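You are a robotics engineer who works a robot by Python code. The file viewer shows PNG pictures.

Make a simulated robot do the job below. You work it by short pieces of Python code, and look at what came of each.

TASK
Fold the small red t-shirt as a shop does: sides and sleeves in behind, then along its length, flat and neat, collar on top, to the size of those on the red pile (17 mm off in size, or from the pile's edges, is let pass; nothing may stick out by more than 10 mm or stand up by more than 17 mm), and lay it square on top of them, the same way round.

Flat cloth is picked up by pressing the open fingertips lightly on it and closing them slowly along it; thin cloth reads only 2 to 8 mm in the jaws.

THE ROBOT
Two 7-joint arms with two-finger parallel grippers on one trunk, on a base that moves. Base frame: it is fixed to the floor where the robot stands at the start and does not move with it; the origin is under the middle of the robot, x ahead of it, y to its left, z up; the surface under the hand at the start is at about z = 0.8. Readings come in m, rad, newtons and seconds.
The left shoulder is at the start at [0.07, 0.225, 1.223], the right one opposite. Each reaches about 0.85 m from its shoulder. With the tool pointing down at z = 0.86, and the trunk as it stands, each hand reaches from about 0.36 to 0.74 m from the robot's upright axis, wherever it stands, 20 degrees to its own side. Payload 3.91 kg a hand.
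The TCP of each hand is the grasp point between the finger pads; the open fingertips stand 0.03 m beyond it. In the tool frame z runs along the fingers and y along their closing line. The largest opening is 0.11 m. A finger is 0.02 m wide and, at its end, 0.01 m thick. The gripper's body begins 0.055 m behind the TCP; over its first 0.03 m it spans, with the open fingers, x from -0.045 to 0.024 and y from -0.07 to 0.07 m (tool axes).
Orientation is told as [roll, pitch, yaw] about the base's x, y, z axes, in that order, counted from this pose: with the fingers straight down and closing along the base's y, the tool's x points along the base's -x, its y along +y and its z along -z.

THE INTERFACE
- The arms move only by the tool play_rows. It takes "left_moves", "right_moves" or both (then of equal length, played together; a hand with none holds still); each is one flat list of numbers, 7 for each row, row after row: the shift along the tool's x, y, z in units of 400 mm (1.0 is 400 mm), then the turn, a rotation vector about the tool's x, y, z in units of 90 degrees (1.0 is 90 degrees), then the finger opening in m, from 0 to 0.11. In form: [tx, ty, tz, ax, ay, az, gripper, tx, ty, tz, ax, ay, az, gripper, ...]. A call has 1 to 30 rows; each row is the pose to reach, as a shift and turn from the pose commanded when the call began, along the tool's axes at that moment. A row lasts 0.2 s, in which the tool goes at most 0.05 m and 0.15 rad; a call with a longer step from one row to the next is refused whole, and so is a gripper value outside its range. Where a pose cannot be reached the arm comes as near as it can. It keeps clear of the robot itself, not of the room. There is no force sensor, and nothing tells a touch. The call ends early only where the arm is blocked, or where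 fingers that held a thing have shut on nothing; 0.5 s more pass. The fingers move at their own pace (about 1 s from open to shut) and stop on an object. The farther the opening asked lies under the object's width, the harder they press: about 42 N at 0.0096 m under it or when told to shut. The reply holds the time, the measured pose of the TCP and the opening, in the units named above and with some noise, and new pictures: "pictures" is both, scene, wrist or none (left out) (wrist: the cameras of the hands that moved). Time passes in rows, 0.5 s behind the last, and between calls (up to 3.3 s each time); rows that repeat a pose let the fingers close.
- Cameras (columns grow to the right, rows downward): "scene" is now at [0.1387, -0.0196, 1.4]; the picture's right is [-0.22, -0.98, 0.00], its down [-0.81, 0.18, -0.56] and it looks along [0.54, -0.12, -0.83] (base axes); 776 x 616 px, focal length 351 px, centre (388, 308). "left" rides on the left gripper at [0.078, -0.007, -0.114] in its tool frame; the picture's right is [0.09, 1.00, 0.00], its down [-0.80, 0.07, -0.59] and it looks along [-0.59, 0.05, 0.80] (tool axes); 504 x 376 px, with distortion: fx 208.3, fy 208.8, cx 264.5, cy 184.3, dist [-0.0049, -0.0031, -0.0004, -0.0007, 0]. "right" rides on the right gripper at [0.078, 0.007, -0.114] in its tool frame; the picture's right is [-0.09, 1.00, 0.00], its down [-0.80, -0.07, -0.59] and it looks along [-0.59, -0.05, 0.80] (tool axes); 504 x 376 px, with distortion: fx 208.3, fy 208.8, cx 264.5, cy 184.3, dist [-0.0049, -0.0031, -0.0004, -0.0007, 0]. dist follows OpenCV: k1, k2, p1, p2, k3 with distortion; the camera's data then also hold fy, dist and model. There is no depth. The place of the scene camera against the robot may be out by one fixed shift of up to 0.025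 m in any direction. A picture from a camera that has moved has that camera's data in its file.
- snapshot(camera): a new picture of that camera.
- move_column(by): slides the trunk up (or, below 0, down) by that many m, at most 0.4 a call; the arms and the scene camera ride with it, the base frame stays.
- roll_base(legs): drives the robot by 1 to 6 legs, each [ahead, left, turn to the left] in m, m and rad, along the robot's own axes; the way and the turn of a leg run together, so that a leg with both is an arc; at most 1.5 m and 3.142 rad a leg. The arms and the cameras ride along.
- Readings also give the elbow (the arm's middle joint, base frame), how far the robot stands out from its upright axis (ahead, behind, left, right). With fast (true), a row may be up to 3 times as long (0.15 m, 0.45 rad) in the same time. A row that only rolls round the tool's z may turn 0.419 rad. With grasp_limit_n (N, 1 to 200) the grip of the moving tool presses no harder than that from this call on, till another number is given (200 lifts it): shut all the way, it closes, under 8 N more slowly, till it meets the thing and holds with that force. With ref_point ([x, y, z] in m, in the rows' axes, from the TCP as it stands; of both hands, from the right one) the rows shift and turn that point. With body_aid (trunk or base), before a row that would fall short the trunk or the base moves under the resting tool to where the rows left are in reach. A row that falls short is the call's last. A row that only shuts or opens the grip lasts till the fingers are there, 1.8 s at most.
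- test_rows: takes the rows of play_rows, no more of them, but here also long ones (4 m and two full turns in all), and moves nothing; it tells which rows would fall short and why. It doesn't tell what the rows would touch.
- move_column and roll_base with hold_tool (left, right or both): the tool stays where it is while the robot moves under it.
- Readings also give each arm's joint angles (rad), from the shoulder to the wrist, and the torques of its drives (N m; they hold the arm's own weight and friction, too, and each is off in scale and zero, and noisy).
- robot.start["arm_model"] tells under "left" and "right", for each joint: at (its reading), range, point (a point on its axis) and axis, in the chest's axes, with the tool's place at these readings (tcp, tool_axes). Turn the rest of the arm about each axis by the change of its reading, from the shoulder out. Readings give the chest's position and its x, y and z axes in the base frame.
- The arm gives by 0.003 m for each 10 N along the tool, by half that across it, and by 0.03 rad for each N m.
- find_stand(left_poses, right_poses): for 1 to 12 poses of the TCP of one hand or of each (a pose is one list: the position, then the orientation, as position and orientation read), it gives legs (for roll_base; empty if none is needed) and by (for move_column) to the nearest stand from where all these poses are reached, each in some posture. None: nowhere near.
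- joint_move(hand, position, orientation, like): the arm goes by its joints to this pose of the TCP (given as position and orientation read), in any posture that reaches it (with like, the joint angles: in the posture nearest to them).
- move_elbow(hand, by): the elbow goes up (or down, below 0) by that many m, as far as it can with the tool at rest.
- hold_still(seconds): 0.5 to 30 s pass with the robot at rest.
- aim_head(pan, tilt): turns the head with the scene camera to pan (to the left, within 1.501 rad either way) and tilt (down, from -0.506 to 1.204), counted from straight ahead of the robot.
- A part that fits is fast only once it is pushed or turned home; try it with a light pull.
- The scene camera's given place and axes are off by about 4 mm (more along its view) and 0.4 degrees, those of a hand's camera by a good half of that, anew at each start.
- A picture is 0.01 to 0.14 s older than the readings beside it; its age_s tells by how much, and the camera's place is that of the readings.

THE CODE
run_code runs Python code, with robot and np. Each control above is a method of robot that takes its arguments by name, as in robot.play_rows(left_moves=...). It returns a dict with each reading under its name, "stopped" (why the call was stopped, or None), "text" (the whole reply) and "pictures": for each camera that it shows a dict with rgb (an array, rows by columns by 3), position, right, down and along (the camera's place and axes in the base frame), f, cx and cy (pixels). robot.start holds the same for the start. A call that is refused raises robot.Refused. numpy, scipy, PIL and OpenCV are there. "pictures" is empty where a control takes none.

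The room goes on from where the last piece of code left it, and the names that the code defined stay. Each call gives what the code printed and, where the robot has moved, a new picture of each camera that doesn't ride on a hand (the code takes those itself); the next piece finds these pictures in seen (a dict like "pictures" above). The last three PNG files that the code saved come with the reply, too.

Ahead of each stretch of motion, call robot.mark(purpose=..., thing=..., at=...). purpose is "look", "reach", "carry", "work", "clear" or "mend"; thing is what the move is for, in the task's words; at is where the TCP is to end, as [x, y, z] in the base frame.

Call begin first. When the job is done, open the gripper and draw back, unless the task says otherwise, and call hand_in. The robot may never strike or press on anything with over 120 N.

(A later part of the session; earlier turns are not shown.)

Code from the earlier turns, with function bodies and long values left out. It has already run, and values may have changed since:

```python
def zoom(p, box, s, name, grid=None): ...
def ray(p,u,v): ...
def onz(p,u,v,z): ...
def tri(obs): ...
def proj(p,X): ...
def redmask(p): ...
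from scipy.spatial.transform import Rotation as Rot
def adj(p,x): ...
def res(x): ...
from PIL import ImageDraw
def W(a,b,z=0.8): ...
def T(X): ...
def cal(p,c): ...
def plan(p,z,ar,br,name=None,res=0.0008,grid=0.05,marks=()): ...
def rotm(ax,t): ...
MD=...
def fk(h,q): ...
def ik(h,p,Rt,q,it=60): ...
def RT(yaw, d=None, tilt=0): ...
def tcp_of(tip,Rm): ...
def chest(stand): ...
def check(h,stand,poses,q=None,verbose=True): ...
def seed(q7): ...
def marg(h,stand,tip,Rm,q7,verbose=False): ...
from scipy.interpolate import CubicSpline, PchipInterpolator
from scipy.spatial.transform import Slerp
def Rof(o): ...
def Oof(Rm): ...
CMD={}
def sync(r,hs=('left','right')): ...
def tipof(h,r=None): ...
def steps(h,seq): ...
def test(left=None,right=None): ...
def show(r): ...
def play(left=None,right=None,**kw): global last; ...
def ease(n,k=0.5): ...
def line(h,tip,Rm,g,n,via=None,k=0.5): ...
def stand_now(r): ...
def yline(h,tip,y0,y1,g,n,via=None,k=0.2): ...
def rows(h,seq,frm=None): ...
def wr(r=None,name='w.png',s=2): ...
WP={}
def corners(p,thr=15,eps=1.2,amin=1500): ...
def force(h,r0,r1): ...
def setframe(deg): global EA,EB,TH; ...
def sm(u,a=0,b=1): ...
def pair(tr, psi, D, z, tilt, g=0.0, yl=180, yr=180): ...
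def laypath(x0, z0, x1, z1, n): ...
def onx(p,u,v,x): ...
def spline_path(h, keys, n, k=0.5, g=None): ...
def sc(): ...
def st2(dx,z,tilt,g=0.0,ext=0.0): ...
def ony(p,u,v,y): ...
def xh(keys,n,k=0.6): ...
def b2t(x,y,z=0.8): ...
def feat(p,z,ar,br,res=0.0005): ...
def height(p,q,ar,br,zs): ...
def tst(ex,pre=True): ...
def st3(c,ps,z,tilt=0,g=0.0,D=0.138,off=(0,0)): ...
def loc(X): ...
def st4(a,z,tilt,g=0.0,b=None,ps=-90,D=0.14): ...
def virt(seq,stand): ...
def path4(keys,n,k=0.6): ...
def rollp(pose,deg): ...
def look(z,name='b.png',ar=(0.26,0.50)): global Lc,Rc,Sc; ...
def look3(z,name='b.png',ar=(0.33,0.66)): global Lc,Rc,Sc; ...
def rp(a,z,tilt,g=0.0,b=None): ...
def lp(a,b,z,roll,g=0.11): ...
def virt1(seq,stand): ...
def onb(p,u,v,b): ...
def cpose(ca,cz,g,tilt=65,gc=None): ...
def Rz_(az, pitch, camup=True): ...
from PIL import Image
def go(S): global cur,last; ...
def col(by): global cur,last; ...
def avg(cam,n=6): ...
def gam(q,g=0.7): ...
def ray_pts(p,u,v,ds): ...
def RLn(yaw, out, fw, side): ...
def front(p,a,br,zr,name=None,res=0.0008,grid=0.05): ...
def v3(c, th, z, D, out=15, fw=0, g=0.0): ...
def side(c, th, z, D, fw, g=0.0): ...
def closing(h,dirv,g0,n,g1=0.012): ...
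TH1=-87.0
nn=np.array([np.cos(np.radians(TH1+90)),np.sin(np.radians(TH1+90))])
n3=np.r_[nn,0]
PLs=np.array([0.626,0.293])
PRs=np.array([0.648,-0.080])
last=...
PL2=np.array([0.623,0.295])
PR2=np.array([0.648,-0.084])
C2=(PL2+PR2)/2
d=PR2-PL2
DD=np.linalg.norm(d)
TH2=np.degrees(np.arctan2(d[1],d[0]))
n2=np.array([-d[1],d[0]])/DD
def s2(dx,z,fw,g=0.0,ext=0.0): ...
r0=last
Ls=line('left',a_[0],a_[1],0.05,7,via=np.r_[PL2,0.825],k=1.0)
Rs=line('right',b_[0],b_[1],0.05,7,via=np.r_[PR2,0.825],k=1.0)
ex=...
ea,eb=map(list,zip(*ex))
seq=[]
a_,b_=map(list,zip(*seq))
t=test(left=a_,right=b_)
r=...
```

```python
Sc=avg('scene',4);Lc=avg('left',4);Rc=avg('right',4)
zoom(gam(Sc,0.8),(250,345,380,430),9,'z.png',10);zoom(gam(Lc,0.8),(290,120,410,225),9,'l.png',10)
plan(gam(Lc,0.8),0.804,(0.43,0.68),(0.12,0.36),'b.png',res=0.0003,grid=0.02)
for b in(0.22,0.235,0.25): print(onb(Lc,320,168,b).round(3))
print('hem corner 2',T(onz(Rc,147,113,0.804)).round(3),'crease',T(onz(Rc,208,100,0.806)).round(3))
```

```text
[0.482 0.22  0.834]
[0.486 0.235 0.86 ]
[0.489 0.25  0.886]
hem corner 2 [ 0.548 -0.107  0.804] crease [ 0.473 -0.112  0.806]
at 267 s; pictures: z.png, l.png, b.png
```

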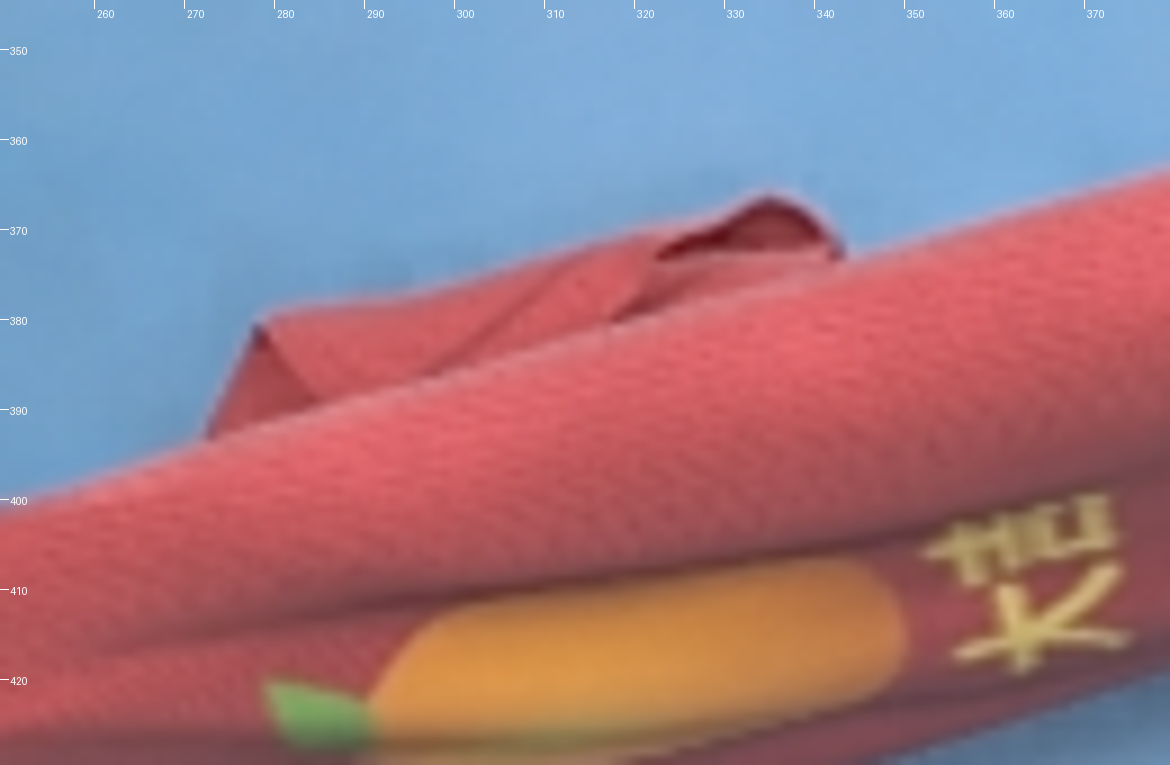

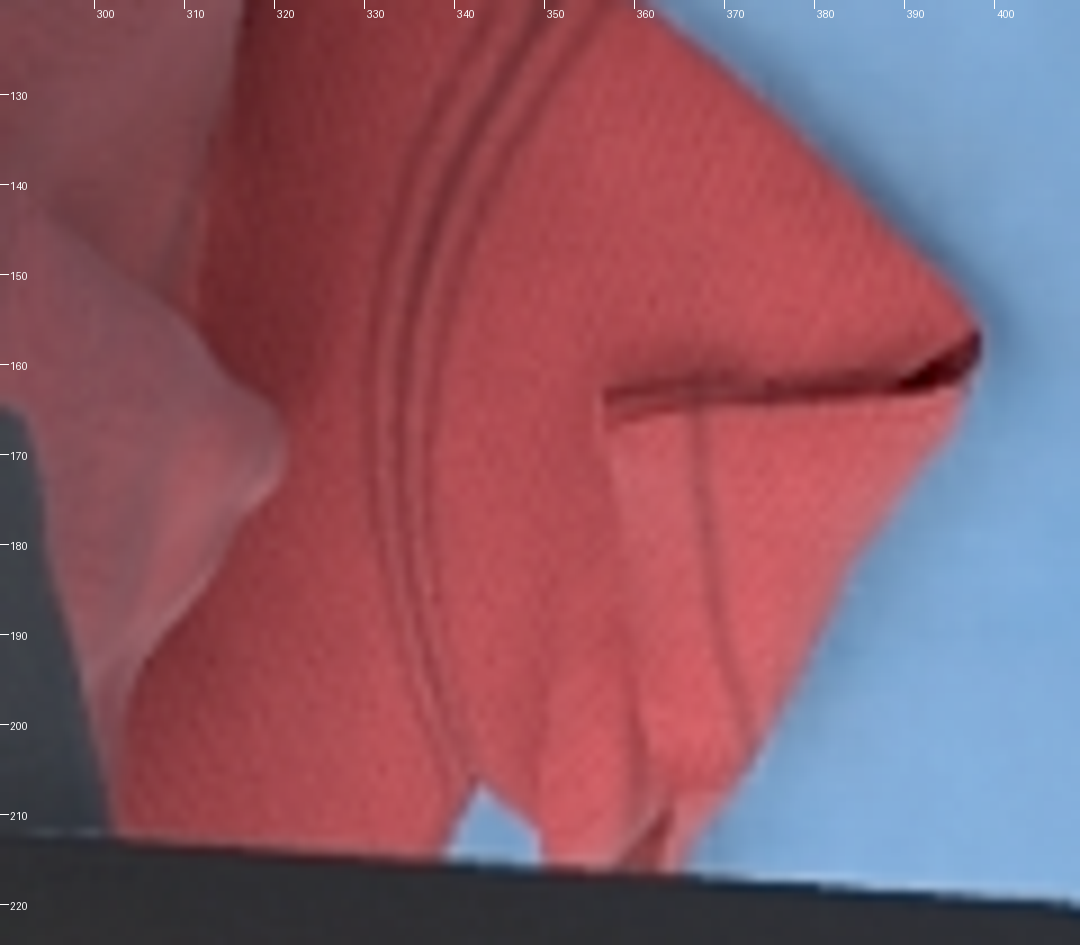

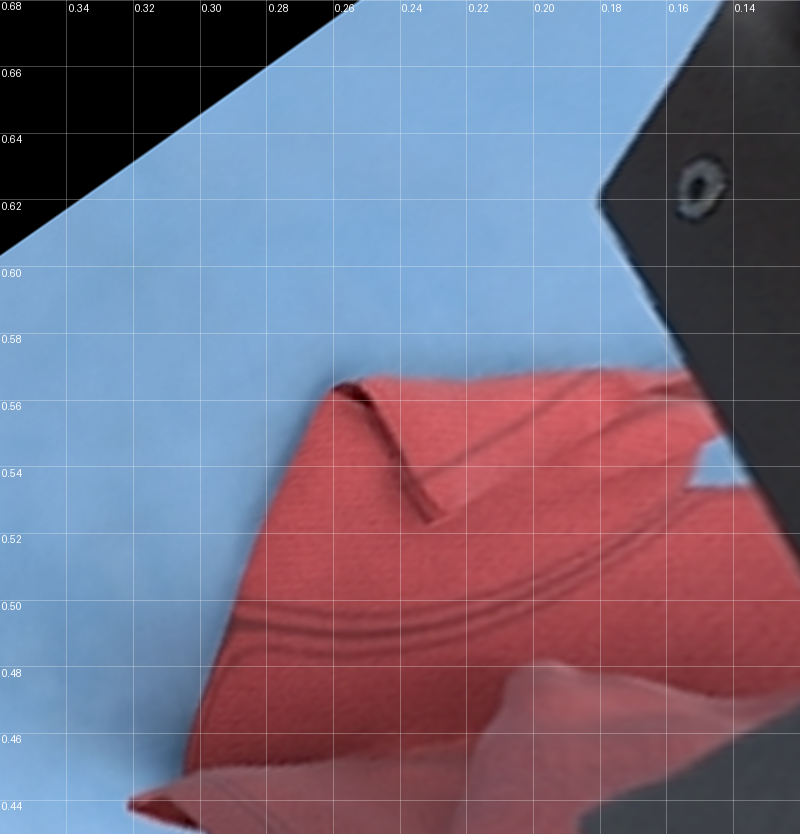

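```python
seq=[s2(-0.168-0.035*u,0.964-0.023*u**1.3,30,0,0.006) for u in ease(5,0.8)]
seq+=[s2(x,0.8+h,30,0,0.006) for x,h in xh([(-0.203,0.141),(-0.18,0.133),(-0.15,0.124),(-0.12,0.107),(-0.095,0.083)],11)]
a_,b_=map(list,zip(*seq))
t=test(left=a_,right=b_)
if 'every row' in t['text']:
    r=play(left=a_,right=b_)
    wr();Sc=sc();Lc=avg('left',2);Rc=cal(WP['right'],'right');zoom(gam(Lc,0.8),(130,40,410,230),4,'l.png',20)
```

```text
{'left': (16, (np.float64(0.0152), 0.0)), 'right': (16, (np.float64(0.0152), 0.0))}
every row is in reach
t 270.7 stopped None chest [0.1905, 0.0696, 1.2136]
left tip [0.5275 0.2914 0.882 ] cmd [0.528  0.2917 0.883 ] rot err [-0.002 -0.008  0.004] gap 0.0036 
   q [1.908, 0.463, -2.269, 1.696, -1.199, 0.714, 1.162] tau [14.73, 0.54, 8.56, -1.18, -0.25, 0.43, 0.03]
right tip [ 0.5532 -0.0928  0.8827] cmd [ 0.5534 -0.0932  0.883 ] rot err [ 0.004 -0.001  0.   ] gap 0.0032 
   q [1.974, 0.466, -2.442, 1.602, -1.232, 0.766, 0.848] tau [12.85, -0.83, 3.93, -1.01, -0.68, 0.34, 0.0]
at 271 s; pictures: scene, w.png, l.png
```

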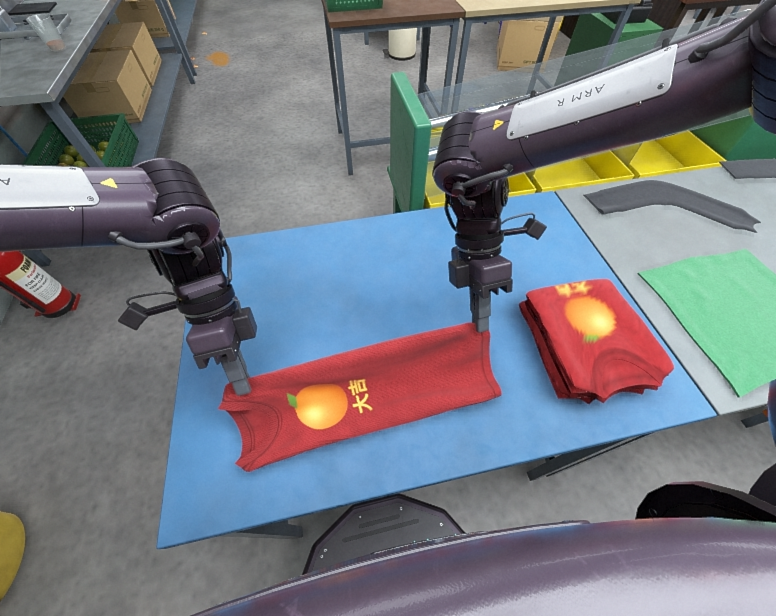

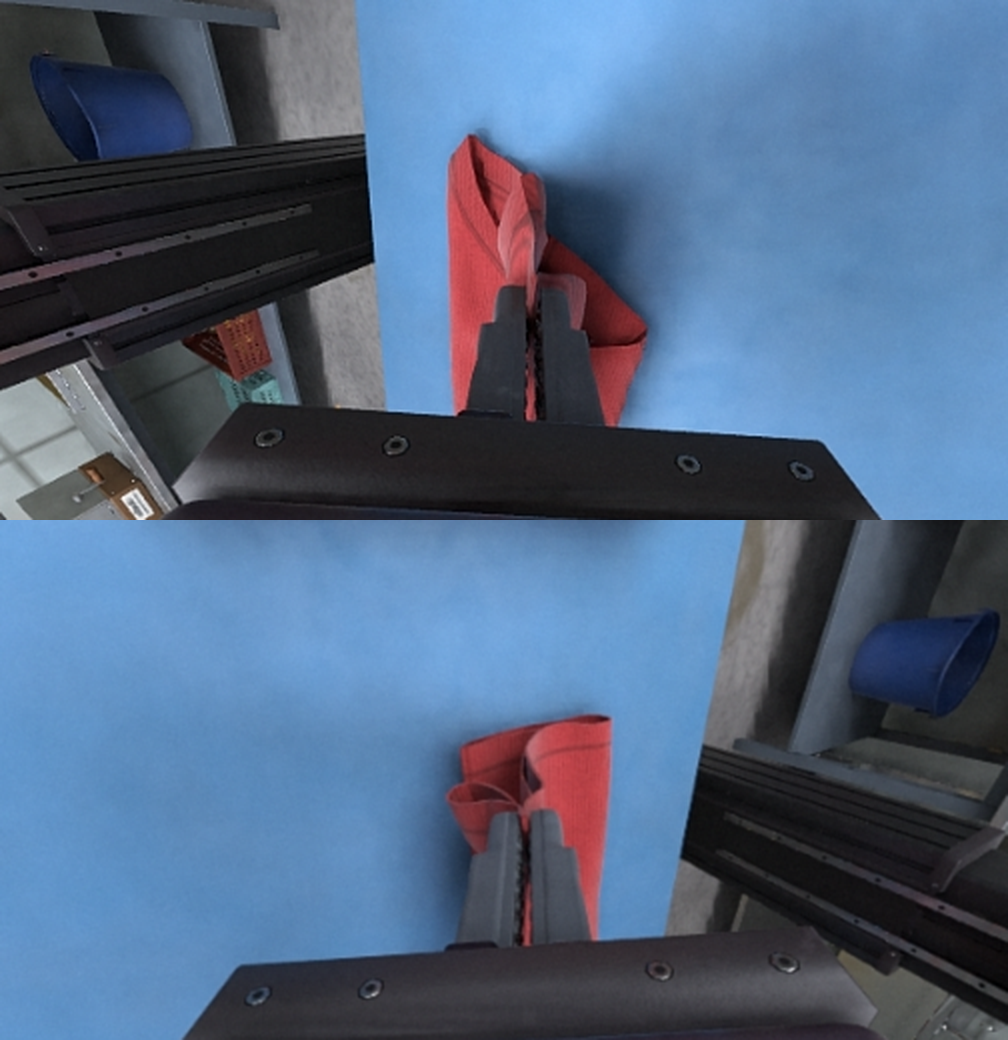

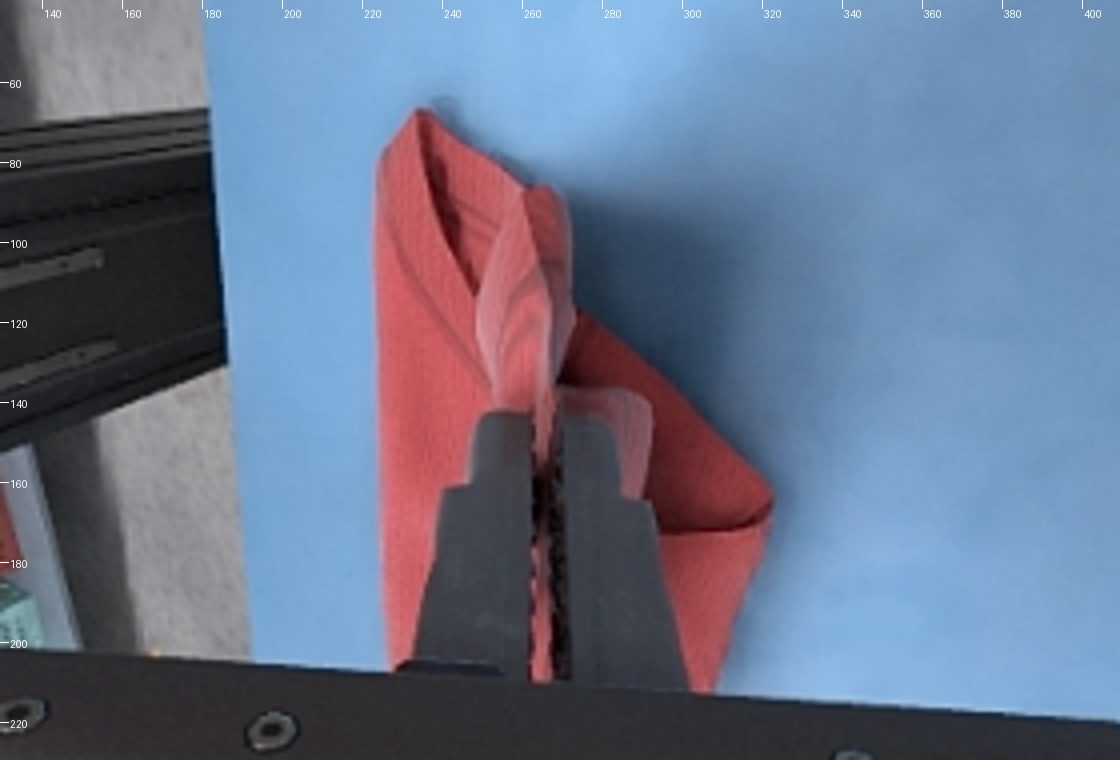

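```python
K=xh([(-0.095,0.083),(-0.084,0.061),(-0.069,0.043),(-0.049,0.028),(-0.031,0.016),(-0.019,0.011)],10)
seq=[s2(x,0.8+h,30,0,0.006-0.002*sm(i,4,9)) for i,(x,h) in enumerate(K)]
a_,b_=map(list,zip(*seq))
t=test(left=a_,right=b_)
if 'every row' in t['text']:
    r=play(left=a_,right=b_)
    wr();Sc=avg('scene',3);plan(gam(Sc,0.8),0.808,(0.40,0.72),(-0.17,0.40),'b.png',res=0.0005)
```

```text
{'left': (10, (np.float64(0.0144), 0.0)), 'right': (10, (np.float64(0.0144), 0.0))}
every row is in reach
t 274.1 stopped None chest [0.1913, 0.0694, 1.2133]
left tip [0.6051 0.2956 0.8104] cmd [0.6039 0.2957 0.811 ] rot err [-0.002 -0.008  0.004] gap 0.0036 
   q [1.689, 0.22, -2.375, 1.175, -1.192, 0.822, 0.92] tau [16.89, 0.65, 6.37, -2.77, -0.31, 0.34, 0.03]
right tip [ 0.63   -0.0871  0.8106] cmd [ 0.6292 -0.0872  0.811 ] rot err [ 0.004 -0.002  0.002] gap 0.0032 
   q [1.688, 0.19, -2.538, 1.033, -1.223, 0.92, 0.635] tau [15.03, 0.55, 2.14, -1.98, -0.78, 0.2, -0.04]
at 275 s; pictures: scene, w.png, b.png
```

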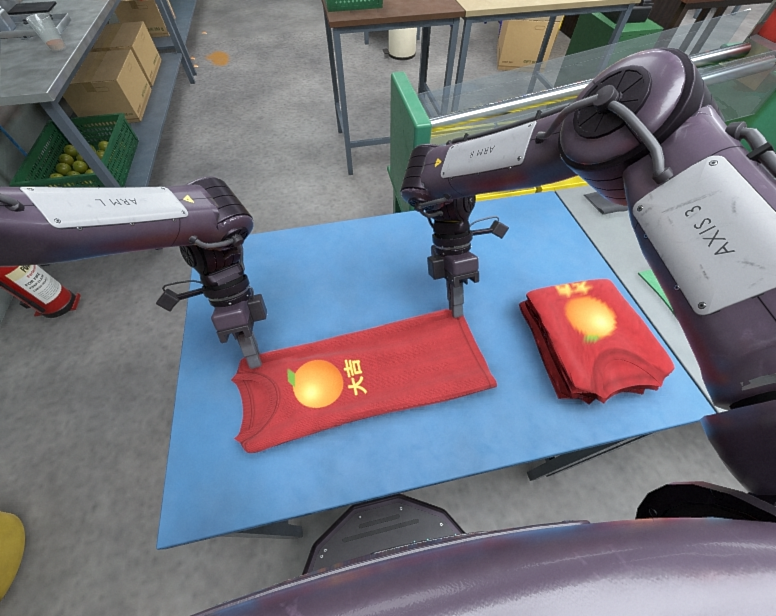

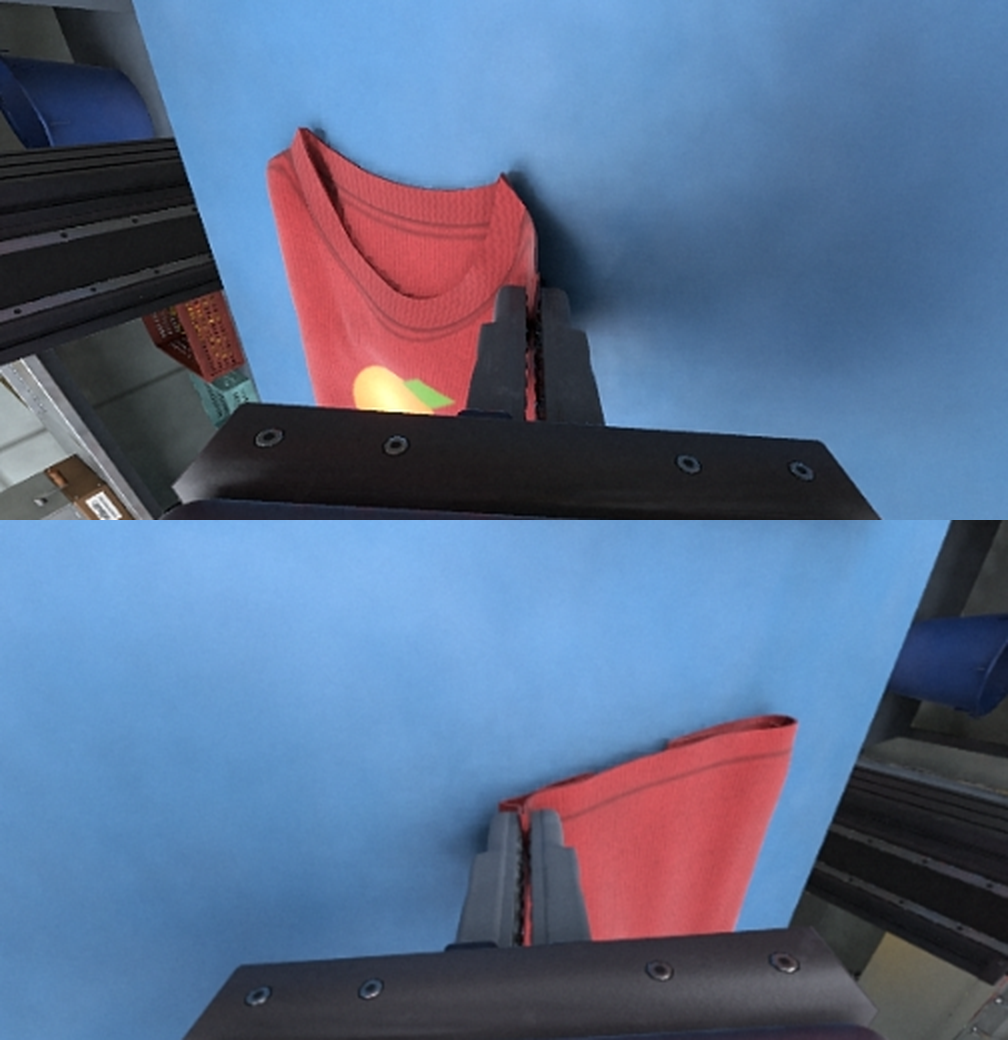

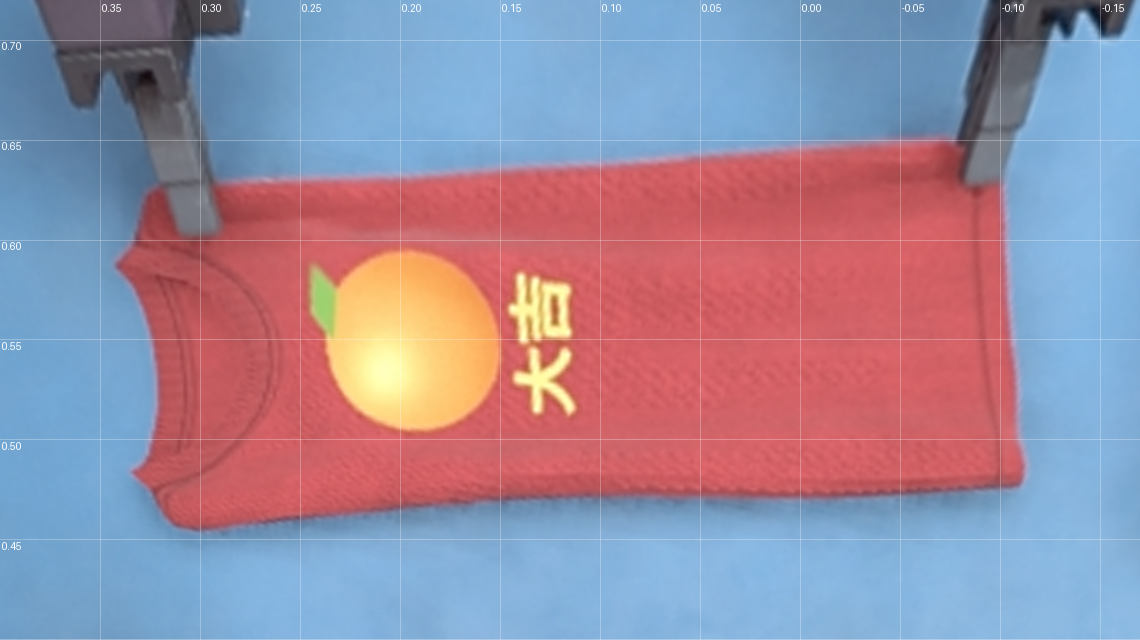

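```python
Ls=[];Rs=[];n3=np.r_[n2,0]
for h,S_,yaw,end in(('left',Ls,TH2,(0.66,0.27,0.95)),('right',Rs,TH2+180,(0.62,-0.07,0.95))):
    t=tipof(h);R_=CMD[h][1]
    S_+=[(t+0.0015*n3+[0,0,0.001],R_,0.018),(t+0.003*n3+[0,0,0.002],R_,0.018),(t+0.005*n3+[0,0,0.003],R_,0.018),(t+0.012*n3+[0,0,0.006],RT(yaw,TH2+90,28),0.018),(t+0.022*n3+[0,0,0.011],RT(yaw,TH2+90,24),0.018),(t+0.033*n3+[0,0,0.02],RT(yaw,TH2+90,20),0.018)]
    K=[S_[-1],(t+0.042*n3+[0,0,0.05],RT(yaw,TH2+90,12),0.03),(np.array(end),RT(yaw),0.062)]
    tp=np.array([k[0] for k in K]);s=np.r_[0,np.cumsum(np.linalg.norm(np.diff(tp,axis=0),axis=1))];s/=s[-1];u=np.clip(ease(7,0.4),0,1)
    tt=PchipInterpolator(s,tp)(u);RR_=Slerp(s,Rot.from_matrix([k[1] for k in K]))(u).as_matrix()
    S_+=[(tt[i],RR_[i],0.018 if i<1 else 0.062) for i in range(7)]
robot.mark(purpose='clear',thing='small red t-shirt',at=[float(v) for v in W(0.62,-0.07,0.98)])
r=test(left=Ls,right=Rs)
if 'every row' in r['text']:
    play(left=Ls,right=Rs)
    Sc=avg('scene',3);Lc=avg('left',3);Rc=avg('right',3)
    plan(gam(Sc,0.8),0.810,(0.40,0.72),(-0.17,0.40),'b.png',res=0.0005,grid=0.02)
    ims=[plan(gam(q,0.8),0.810,(0.42,0.68),br,res=0.0004,grid=0.02) for q,br in((Lc,(0.1,0.38)),(Rc,(-0.15,0.13)))]
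    im=Image.new('RGB',(ims[0].width*2,ims[0].height));im.paste(ims[0],(0,0));im.paste(ims[1],(ims[0].width,0));im.save('a.png')
```

```text
{'left': (13, (np.float64(0.0217), 0.079)), 'right': (13, (np.float64(0.0238), 0.08))}
every row is in reach
t 278.6 stopped None chest [0.191, 0.0694, 1.2128]
left tip [0.6601 0.2705 0.9488] cmd [0.66 0.27 0.95] rot err [ 0.002 -0.004  0.004] gap 0.0622 
   q [2.025, 0.466, -2.101, 1.658, -1.222, 0.363, 1.21] tau [14.82, 0.45, 10.06, -2.65, 0.05, -0.08, 0.01]
right tip [ 0.6202 -0.0711  0.9491] cmd [ 0.62 -0.07  0.95] rot err [0.003 0.004 0.006] gap 0.0621 
   q [2.115, 0.731, -2.173, 1.883, -1.239, 0.312, 1.021] tau [10.93, -2.82, 5.34, -1.08, -0.13, 0.06, -0.04]
at 279 s; pictures: scene, b.png, a.png
```

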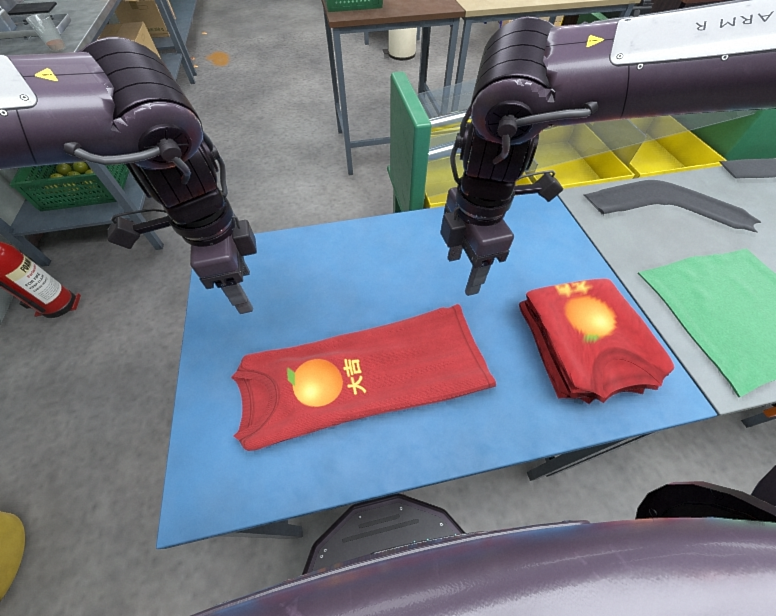

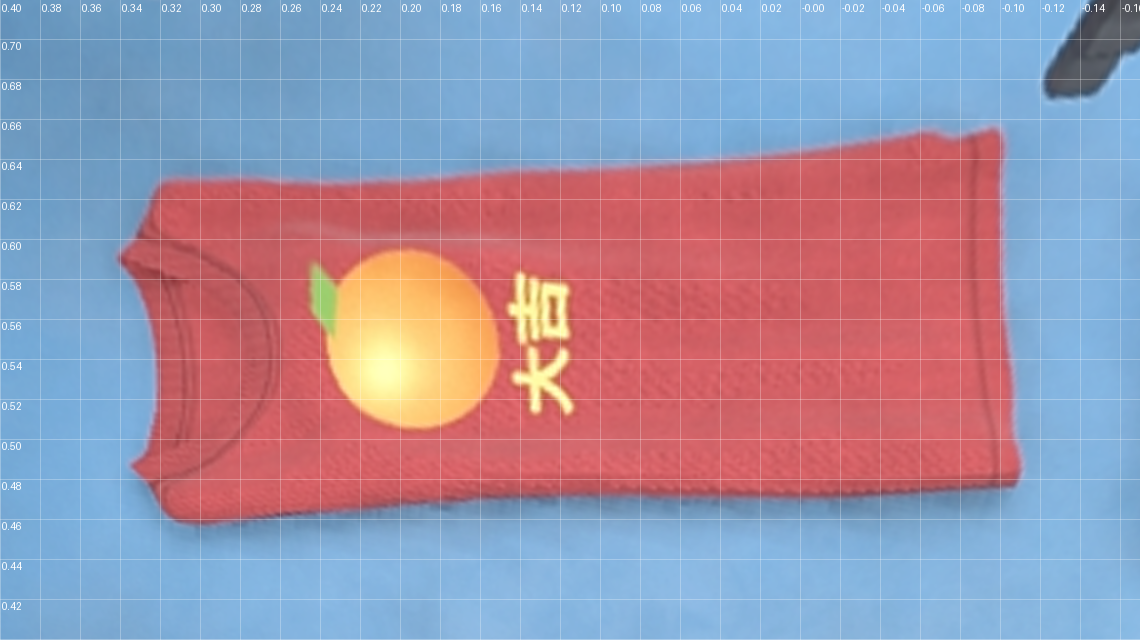

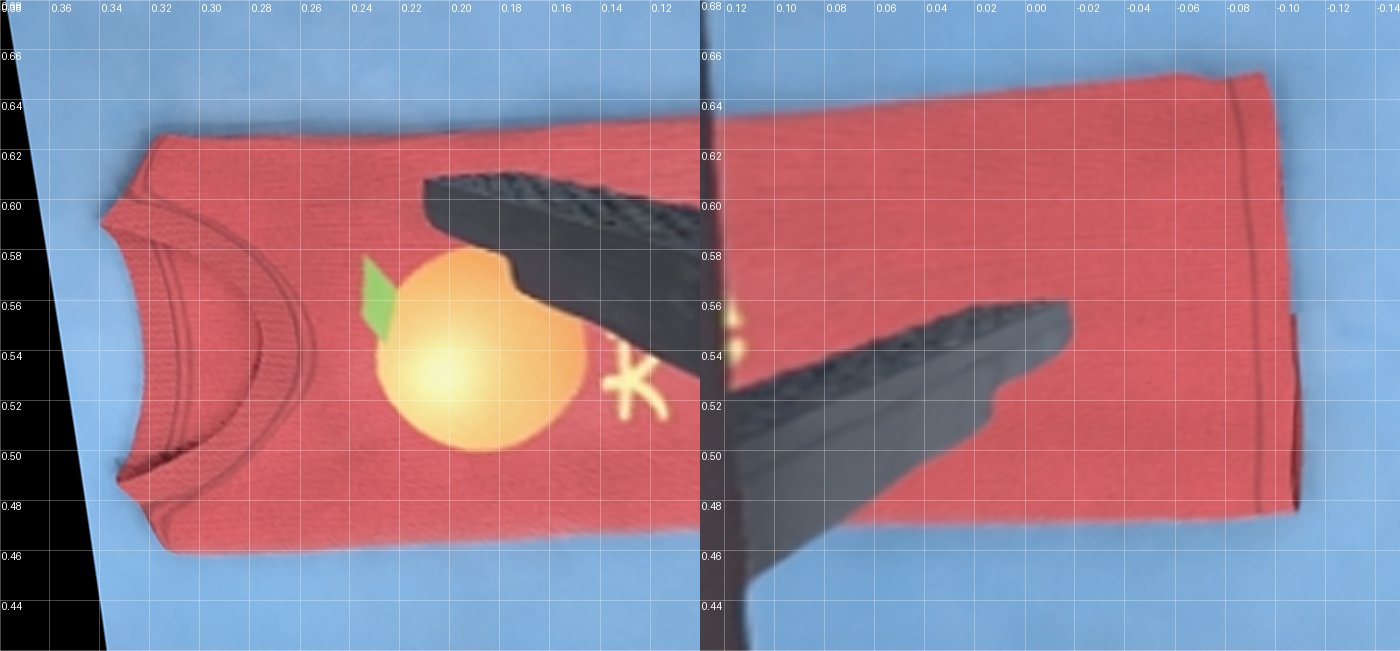

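```python
from scipy import ndimage as ndi
def printmask(p,z,ar,br,res=0.0004):
    im=np.array(plan(p,z,ar,br,res=res,grid=None)).astype(float)
    return np.clip((im[...,1]/(im[...,0]+1)-0.36)/0.2,0,1)*(im[...,2]<im[...,0]*0.9)
def contour_heights(pa,pb,ar,br,zs,win=0.014,res=0.0004):
    C=[];
    for z in zs:
        A=printmask(pa,z,ar,br,res);B=printmask(pb,z,ar,br,res)
        C.append(ndi.gaussian_filter((A-B)**2,win/res/2))
        if z==zs[len(zs)//2]: E=ndi.gaussian_gradient_magnitude(A,2)
    C=np.array(C);return np.array(zs)[C.argmin(0)],C.max(0)-C.min(0),E
Sc=avg('scene',5);Lc=avg('left',5)
ar,br=(0.48,0.62),(0.10,0.27);zs=np.arange(0.800,0.842,0.001)
H,conf,E=contour_heights(Sc,Lc,ar,br,zs)
im=plan(gam(Sc,0.8),0.82,ar,br,res=0.0002,grid=0.02);d=ImageDraw.Draw(im)
for i in range(10,H.shape[0],22):
    for j in range(10,H.shape[1],22):
        if E[max(0,i-10):i+10,max(0,j-10):j+10].max()>0.08: d.text((2*j,2*i),'%d'%round((H[i,j]-0.8)*1000),fill='black')
im.save('a.png')
zoom(gam(Lc,1.0),(60,100,330,230),5,'l.png',20);zoom(gam(Sc,1.0),(220,320,400,460),6,'z.png',20)
```

```text
at 279 s; pictures: a.png, l.png, z.png
```

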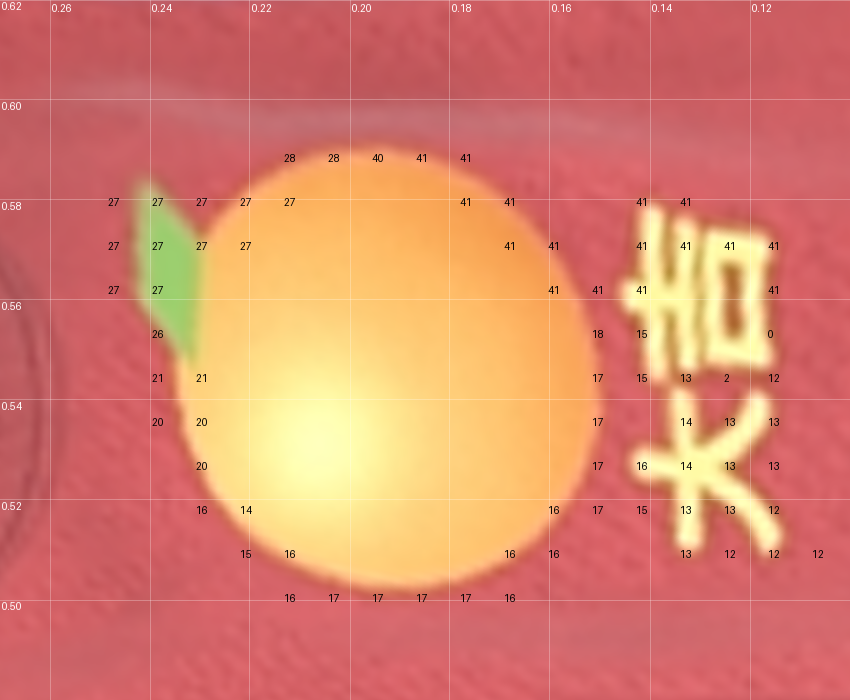

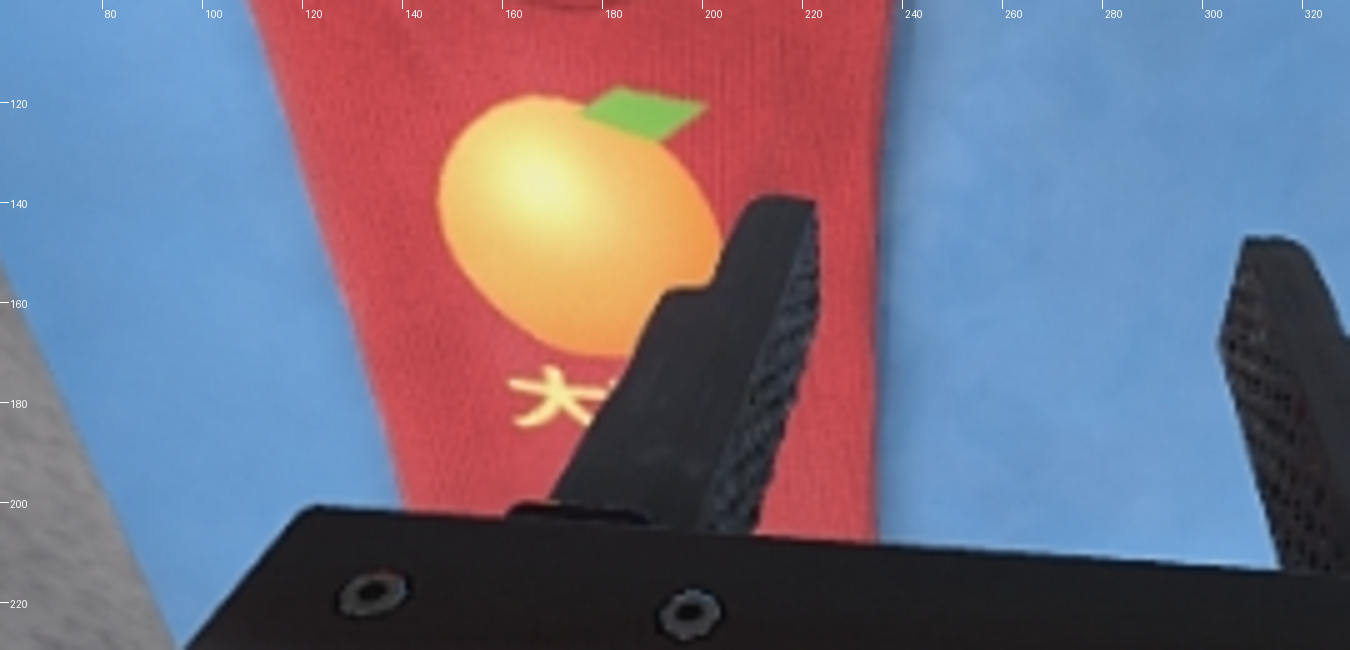

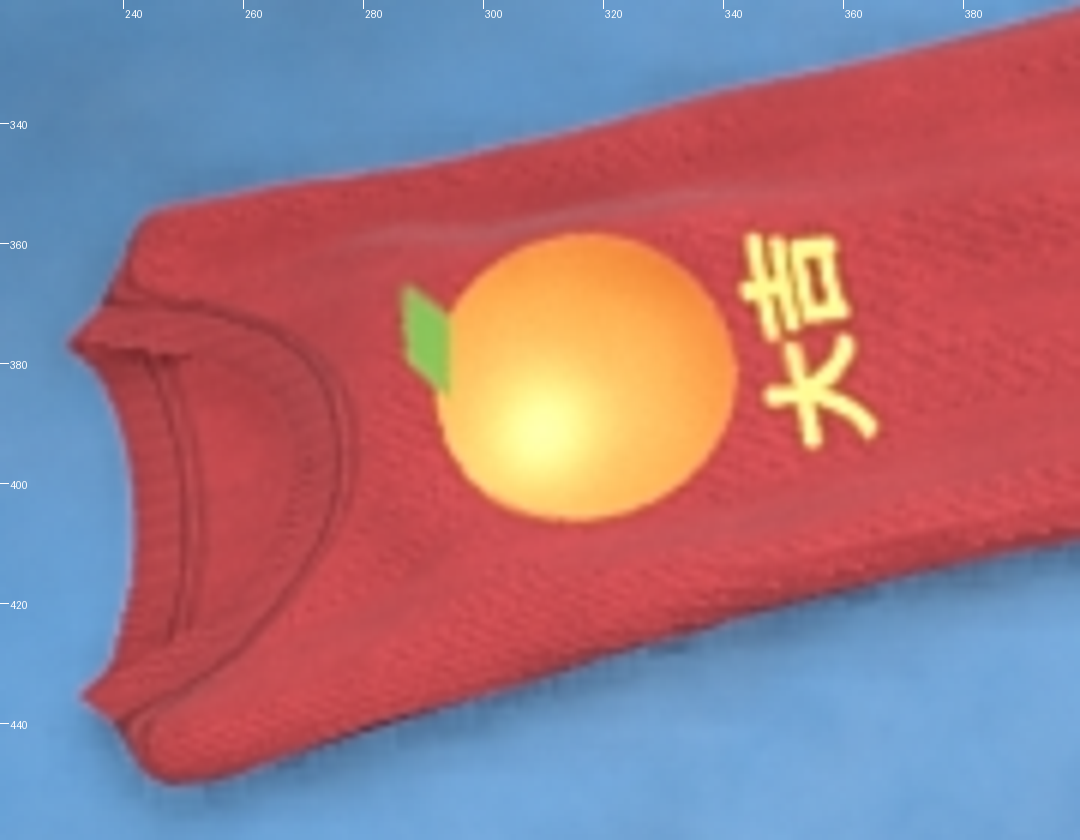

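```python
TH3=-87.0;C3=np.array([0.5525,0.107])
ql=np.array(last['left_joint angles']);qr=np.array(last['right_joint angles'])
def minmarg(h,S,poses,q):
    c,Rc_=chest(S);m=9;w=''
    for i,(tip,Rm) in enumerate(poses):
        q,e,er,ps=ik(h,Rc_.T@(tcp_of(W(*tip),Rm)-c),Rc_.T@Rm,q,it=80)
        lo,hi=MD[h]['rg'].T;mg=np.minimum(q-lo,hi-q);k=mg.min() if e<0.001 and er<0.005 else -e-0.1*er
        if k<m: m=k;w='j%d@%d'%(mg.argmin()+1,i)
    return '%.2f %s'%(m,w)
for ch in(1.213,1.30):
 for S in[(0.10,0.21,-20),(0.10,0.21,-28),(0.07,0.27,-25),(0.04,0.30,-25),(0.04,0.30,-32),(0.05,0.22,-25),(0.12,0.16,-30)]:
    ps=[v3(C3,t,z,0.075) for t,z in[(TH3+30,0.93),(TH3,0.88),(TH3,0.80),(TH3,0.92),(TH3,1.05),(TH3+30,1.07),(S[2],1.07)]]
    print(ch,S,'leg %.3f'%np.hypot(0.36-S[0],0.395-S[1]),'L',minmarg('left',S+(ch,),[q[0][:2] for q in ps],ql.copy()),'R',minmarg('right',S+(ch,),[q[1][:2] for q in ps],qr.copy()))
```

```text
1.213 (0.1, 0.21, -20) leg 0.319 L 0.23 j5@4 R 0.13 j7@4
1.213 (0.1, 0.21, -28) leg 0.319 L 0.20 j5@4 R 0.20 j5@4
1.213 (0.07, 0.27, -25) leg 0.316 L 0.21 j5@4 R 0.24 j5@4
1.213 (0.04, 0.3, -25) leg 0.334 L 0.02 j3@4 R 0.26 j5@4
1.213 (0.04, 0.3, -32) leg 0.334 L 0.15 j5@4 R 0.27 j5@4
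1.213 (0.05, 0.22, -25) leg 0.356 L 0.17 j5@4 R 0.22 j5@4
1.213 (0.12, 0.16, -30) leg 0.336 L 0.13 j5@6 R 0.13 j7@4
1.3 (0.1, 0.21, -20) leg 0.319 L 0.26 j5@4 R 0.14 j7@4
1.3 (0.1, 0.21, -28) leg 0.319 L 0.23 j5@4 R 0.20 j5@4
1.3 (0.07, 0.27, -25) leg 0.316 L 0.23 j5@4 R 0.25 j5@4
1.3 (0.04, 0.3, -25) leg 0.334 L -0.02 j3@2 R 0.27 j5@4
1.3 (0.04, 0.3, -32) leg 0.334 L 0.20 j5@4 R 0.28 j5@4
1.3 (0.05, 0.22, -25) leg 0.356 L 0.21 j5@4 R 0.22 j5@4
1.3 (0.12, 0.16, -30) leg 0.336 L 0.19 j5@6 R 0.14 j7@4
at 279 s; pictures: none, as the robot has not moved
```

```python
robot.mark(purpose='reach',thing='small red t-shirt',at=[float(v) for v in W(0.578,0.243,0.835)])
go((0.09,0.23,-25.0))
Sc=avg('scene',4)
plan(gam(Sc,0.8),0.810,(0.40,0.72),(-0.17,0.40),'b.png',res=0.0005,grid=0.02)
```

```text
t 280.8 stopped None chest [0.1665, 0.1813, 1.2128]
left tip [0.6089 0.1374 0.95  ] cmd [0.6089 0.1374 0.95  ] rot err [0. 0. 0.] gap 0.0622 
   q [2.025, 0.466, -2.1, 1.658, -1.222, 0.365, 1.21] tau [14.71, -0.35, 9.62, -3.73, 0.11, -0.03, -0.06]
right tip [ 0.4265 -0.1539  0.9499] cmd [ 0.4265 -0.1539  0.9499] rot err [0. 0. 0.] gap 0.0621 
   q [2.117, 0.731, -2.173, 1.885, -1.241, 0.312, 1.023] tau [10.82, -3.26, 5.34, -1.42, 0.01, 0.02, -0.06]
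(np.float64(0.08846332128751676), np.float64(0.2281281968904358), np.float64(-24.64907425630887), np.float64(1.2128))
at 281 s; pictures: scene, b.png
```

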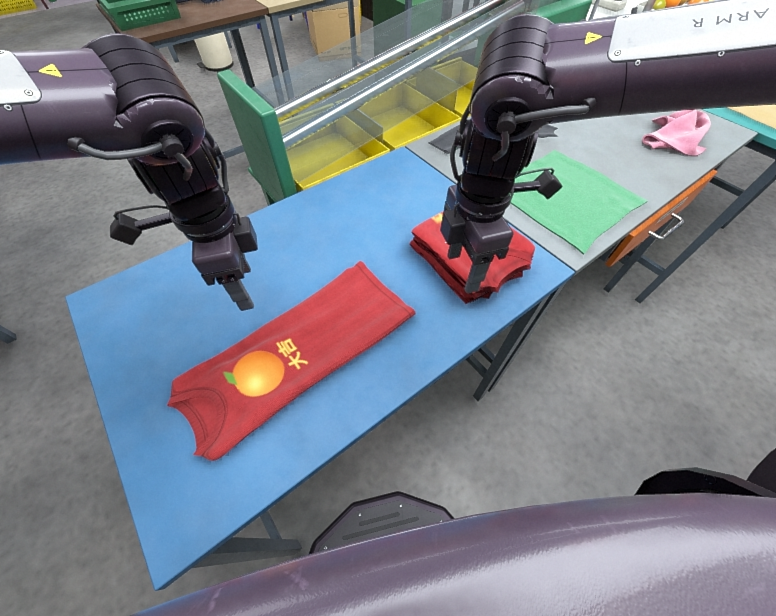

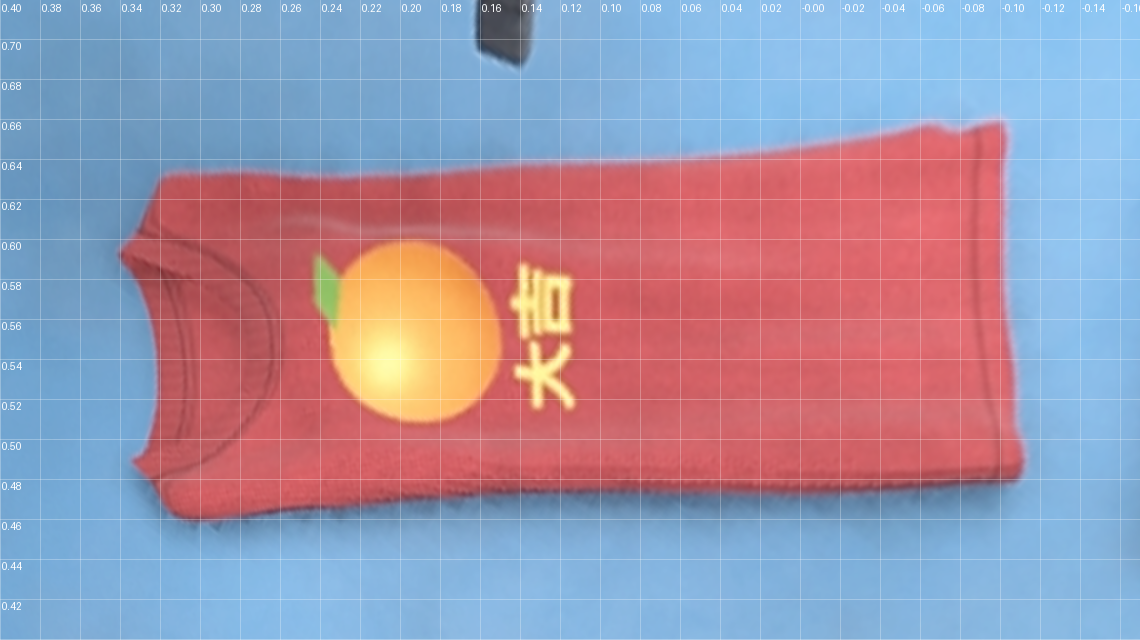

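```python
Rp=RT(TH3-90)
Ls=line('left',(0.580,0.243,0.842),Rp,0.014,10,via=(0.59,0.23,0.92),k=0.3)
def pat(p,first=False):
    return [(np.r_[p,z],Rp,0.014) for z in((0.822,0.810,0.8045,0.803))]
def hop(p,q):
    p,q=np.array(p),np.array(q);return [(np.r_[p,0.815],Rp,0.014),(np.r_[p+0.1*(q-p),0.833],Rp,0.014),(np.r_[p+0.9*(q-p),0.836],Rp,0.014)]
PP=[(0.580,0.243),(0.581,0.207),(0.582,0.171)]
Ls+=pat(PP[0])
robot.mark(purpose='work',thing='small red t-shirt: pat the ridge flat',at=[float(v) for v in W(*PP[0],0.833)])
r0=last;t=test(left=Ls)
if 'every row' in t['text']:
    r=play(left=Ls);print(force('left',r0,r).round(1));wr()
```

```text
{'left': (14, (np.float64(0.02), 0.133))}
every row is in reach
t 283.8 stopped None chest [0.1657, 0.1824, 1.2135]
left tip [0.5807 0.2428 0.8069] cmd [0.58  0.243 0.803] rot err [-0.001  0.003 -0.   ] gap 0.0141 
   q [1.738, 0.775, -2.175, 1.84, -1.068, -0.007, -0.059] tau [9.31, -1.38, 6.71, 0.13, 0.28, -0.22, 0.02]
right tip [ 0.4264 -0.1536  0.9497] cmd [ 0.4265 -0.1539  0.9499] rot err [0. 0. 0.] gap 0.0621 
   q [2.114, 0.73, -2.175, 1.88, -1.237, 0.312, 1.021] tau [10.67, -3.17, 5.32, -1.39, 0.04, 0.05, -0.05]
[ 0.7  1.4 13.5]
at 284 s; pictures: scene, w.png
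```

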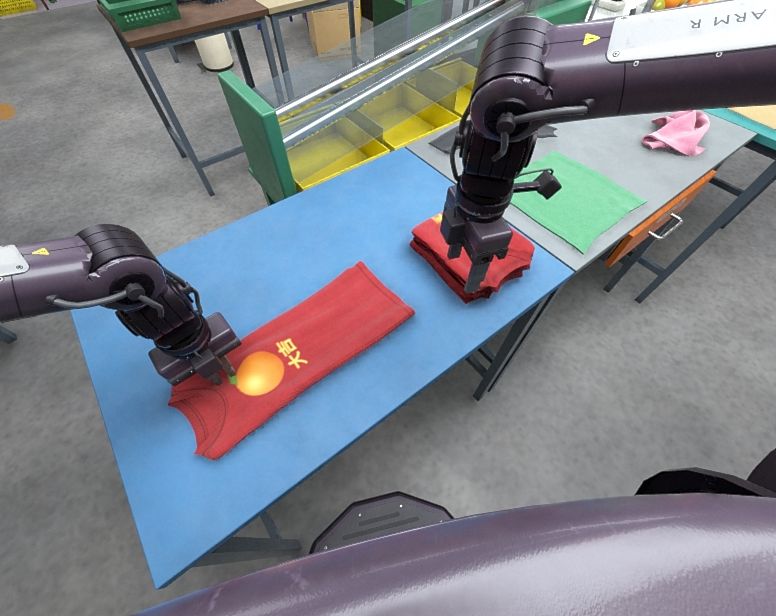

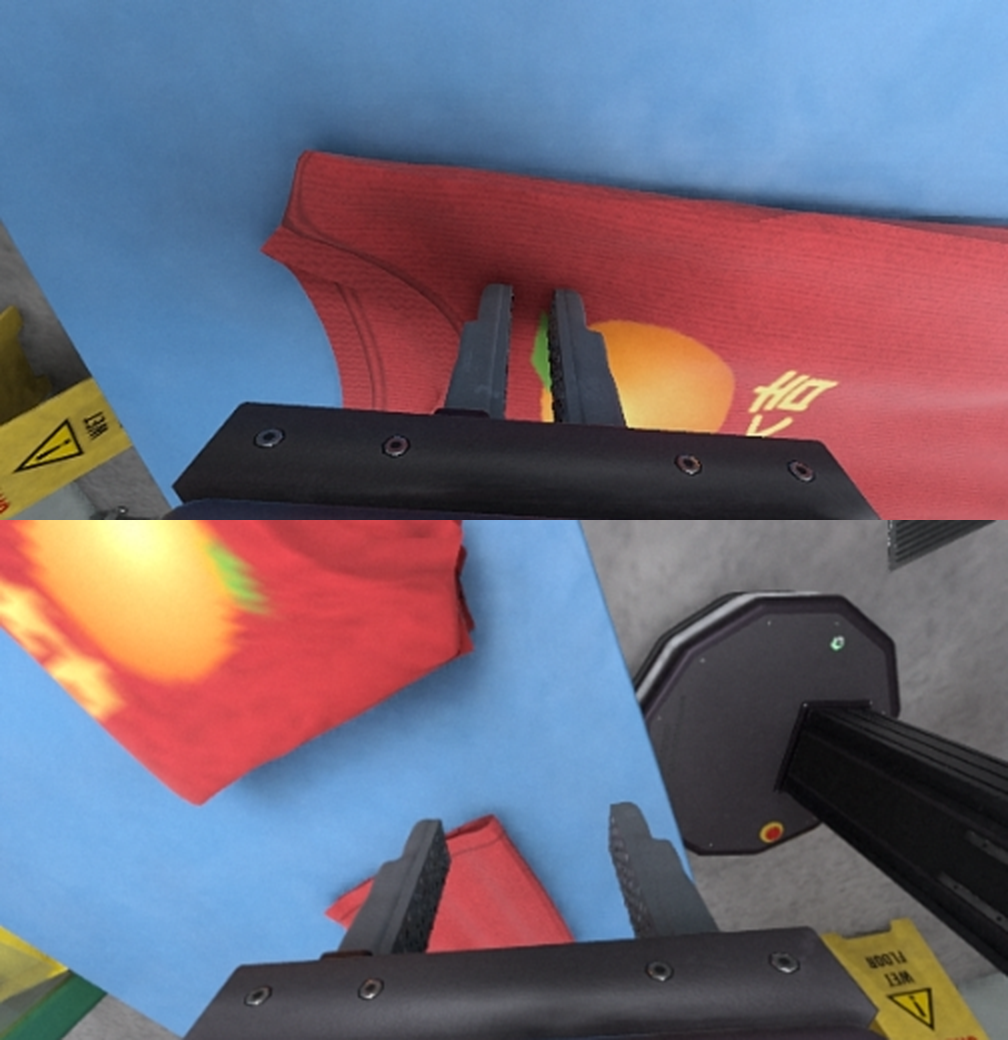

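```python
Ls=hop(PP[0],PP[1])+pat(PP[1])+[(np.r_[PP[1],0.8015],Rp,0.014)]+hop(PP[1],PP[2])+pat(PP[2])+[(np.r_[PP[2],0.8015],Rp,0.014)]
Ls=[(t,R_,g) for t,R_,g in Ls]
play(left=Ls)
C3=np.array([0.554,0.107]);l3,r3=v3(C3,TH3,0.875,0.10,g=0.062)
Ls=spline_path('left',[(np.r_[PP[2],0.83],Rp,0.014),(np.array([0.595,0.145,0.868]),RT(TH3-90,TH3+90,6),0.062),l3],18,k=0.9)
Rs=line('right',r3[0],r3[1],0.062,18,via=(0.44,0.02,0.95),k=0.4)
robot.mark(purpose='reach',thing='small red t-shirt',at=[float(v) for v in tcp_of(W(*v3(C3,TH3,0.803,0.075)[1][0]),r3[1])])
ex=[v3(C3,TH3,z,D,g=0.062) for z,D in[(0.84,0.075),(0.803,0.075),(0.803,0.07)]]
t=test(left=Ls+[q[0] for q in ex],right=Rs+[q[1] for q in ex])
t=test(left=Ls,right=Rs)
if 'every row' in t['text']:
    play(left=Ls,right=Rs);wr()
```

```text
t 287.2 stopped None chest [0.1658, 0.1821, 1.2131]
left tip [0.5822 0.1706 0.8061] cmd [0.582  0.171  0.8015] rot err [ 0.002  0.005 -0.   ] gap 0.0143 
   q [1.681, 0.553, -2.098, 1.682, -1.094, 0.045, 0.028] tau [11.44, -0.43, 6.75, -0.25, 0.24, -0.31, -0.03]
right tip [ 0.4264 -0.1537  0.9498] cmd [ 0.4265 -0.1539  0.9499] rot err [ 0.001 -0.001 -0.   ] gap 0.0621 
   q [2.115, 0.73, -2.173, 1.881, -1.239, 0.312, 1.021] tau [10.73, -3.24, 5.4, -1.36, 0.06, 0.03, -0.05]
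{'left': (21, (np.float64(0.0372), 0.031)), 'right': (21, (np.float64(0.0372), 0.08))}
every row is in reach
{'left': (18, (np.float64(0.0108), 0.031)), 'right': (18, (np.float64(0.0193), 0.08))}
every row is in reach
t 292.0 stopped None chest [0.168, 0.1817, 1.2127]
left tip [0.6047 0.1101 0.8745] cmd [0.6039 0.1096 0.875 ] rot err [ 0.005 -0.001  0.001] gap 0.0624 
   q [1.74, 0.332, -2.047, 1.265, -1.258, 0.531, -0.159] tau [16.97, 0.75, 9.64, -1.91, -0.01, 0.18, 0.02]
right tip [0.5053 0.1047 0.8748] cmd [0.5041 0.1044 0.875 ] rot err [-0.001  0.004  0.001] gap 0.0621 
   q [1.728, 0.133, -1.892, 1.801, -1.145, -0.161, 2.738] tau [11.61, 1.48, 5.96, -0.13, 0.23, -0.16, -0.05]
at 292 s; pictures: scene, w.png
```

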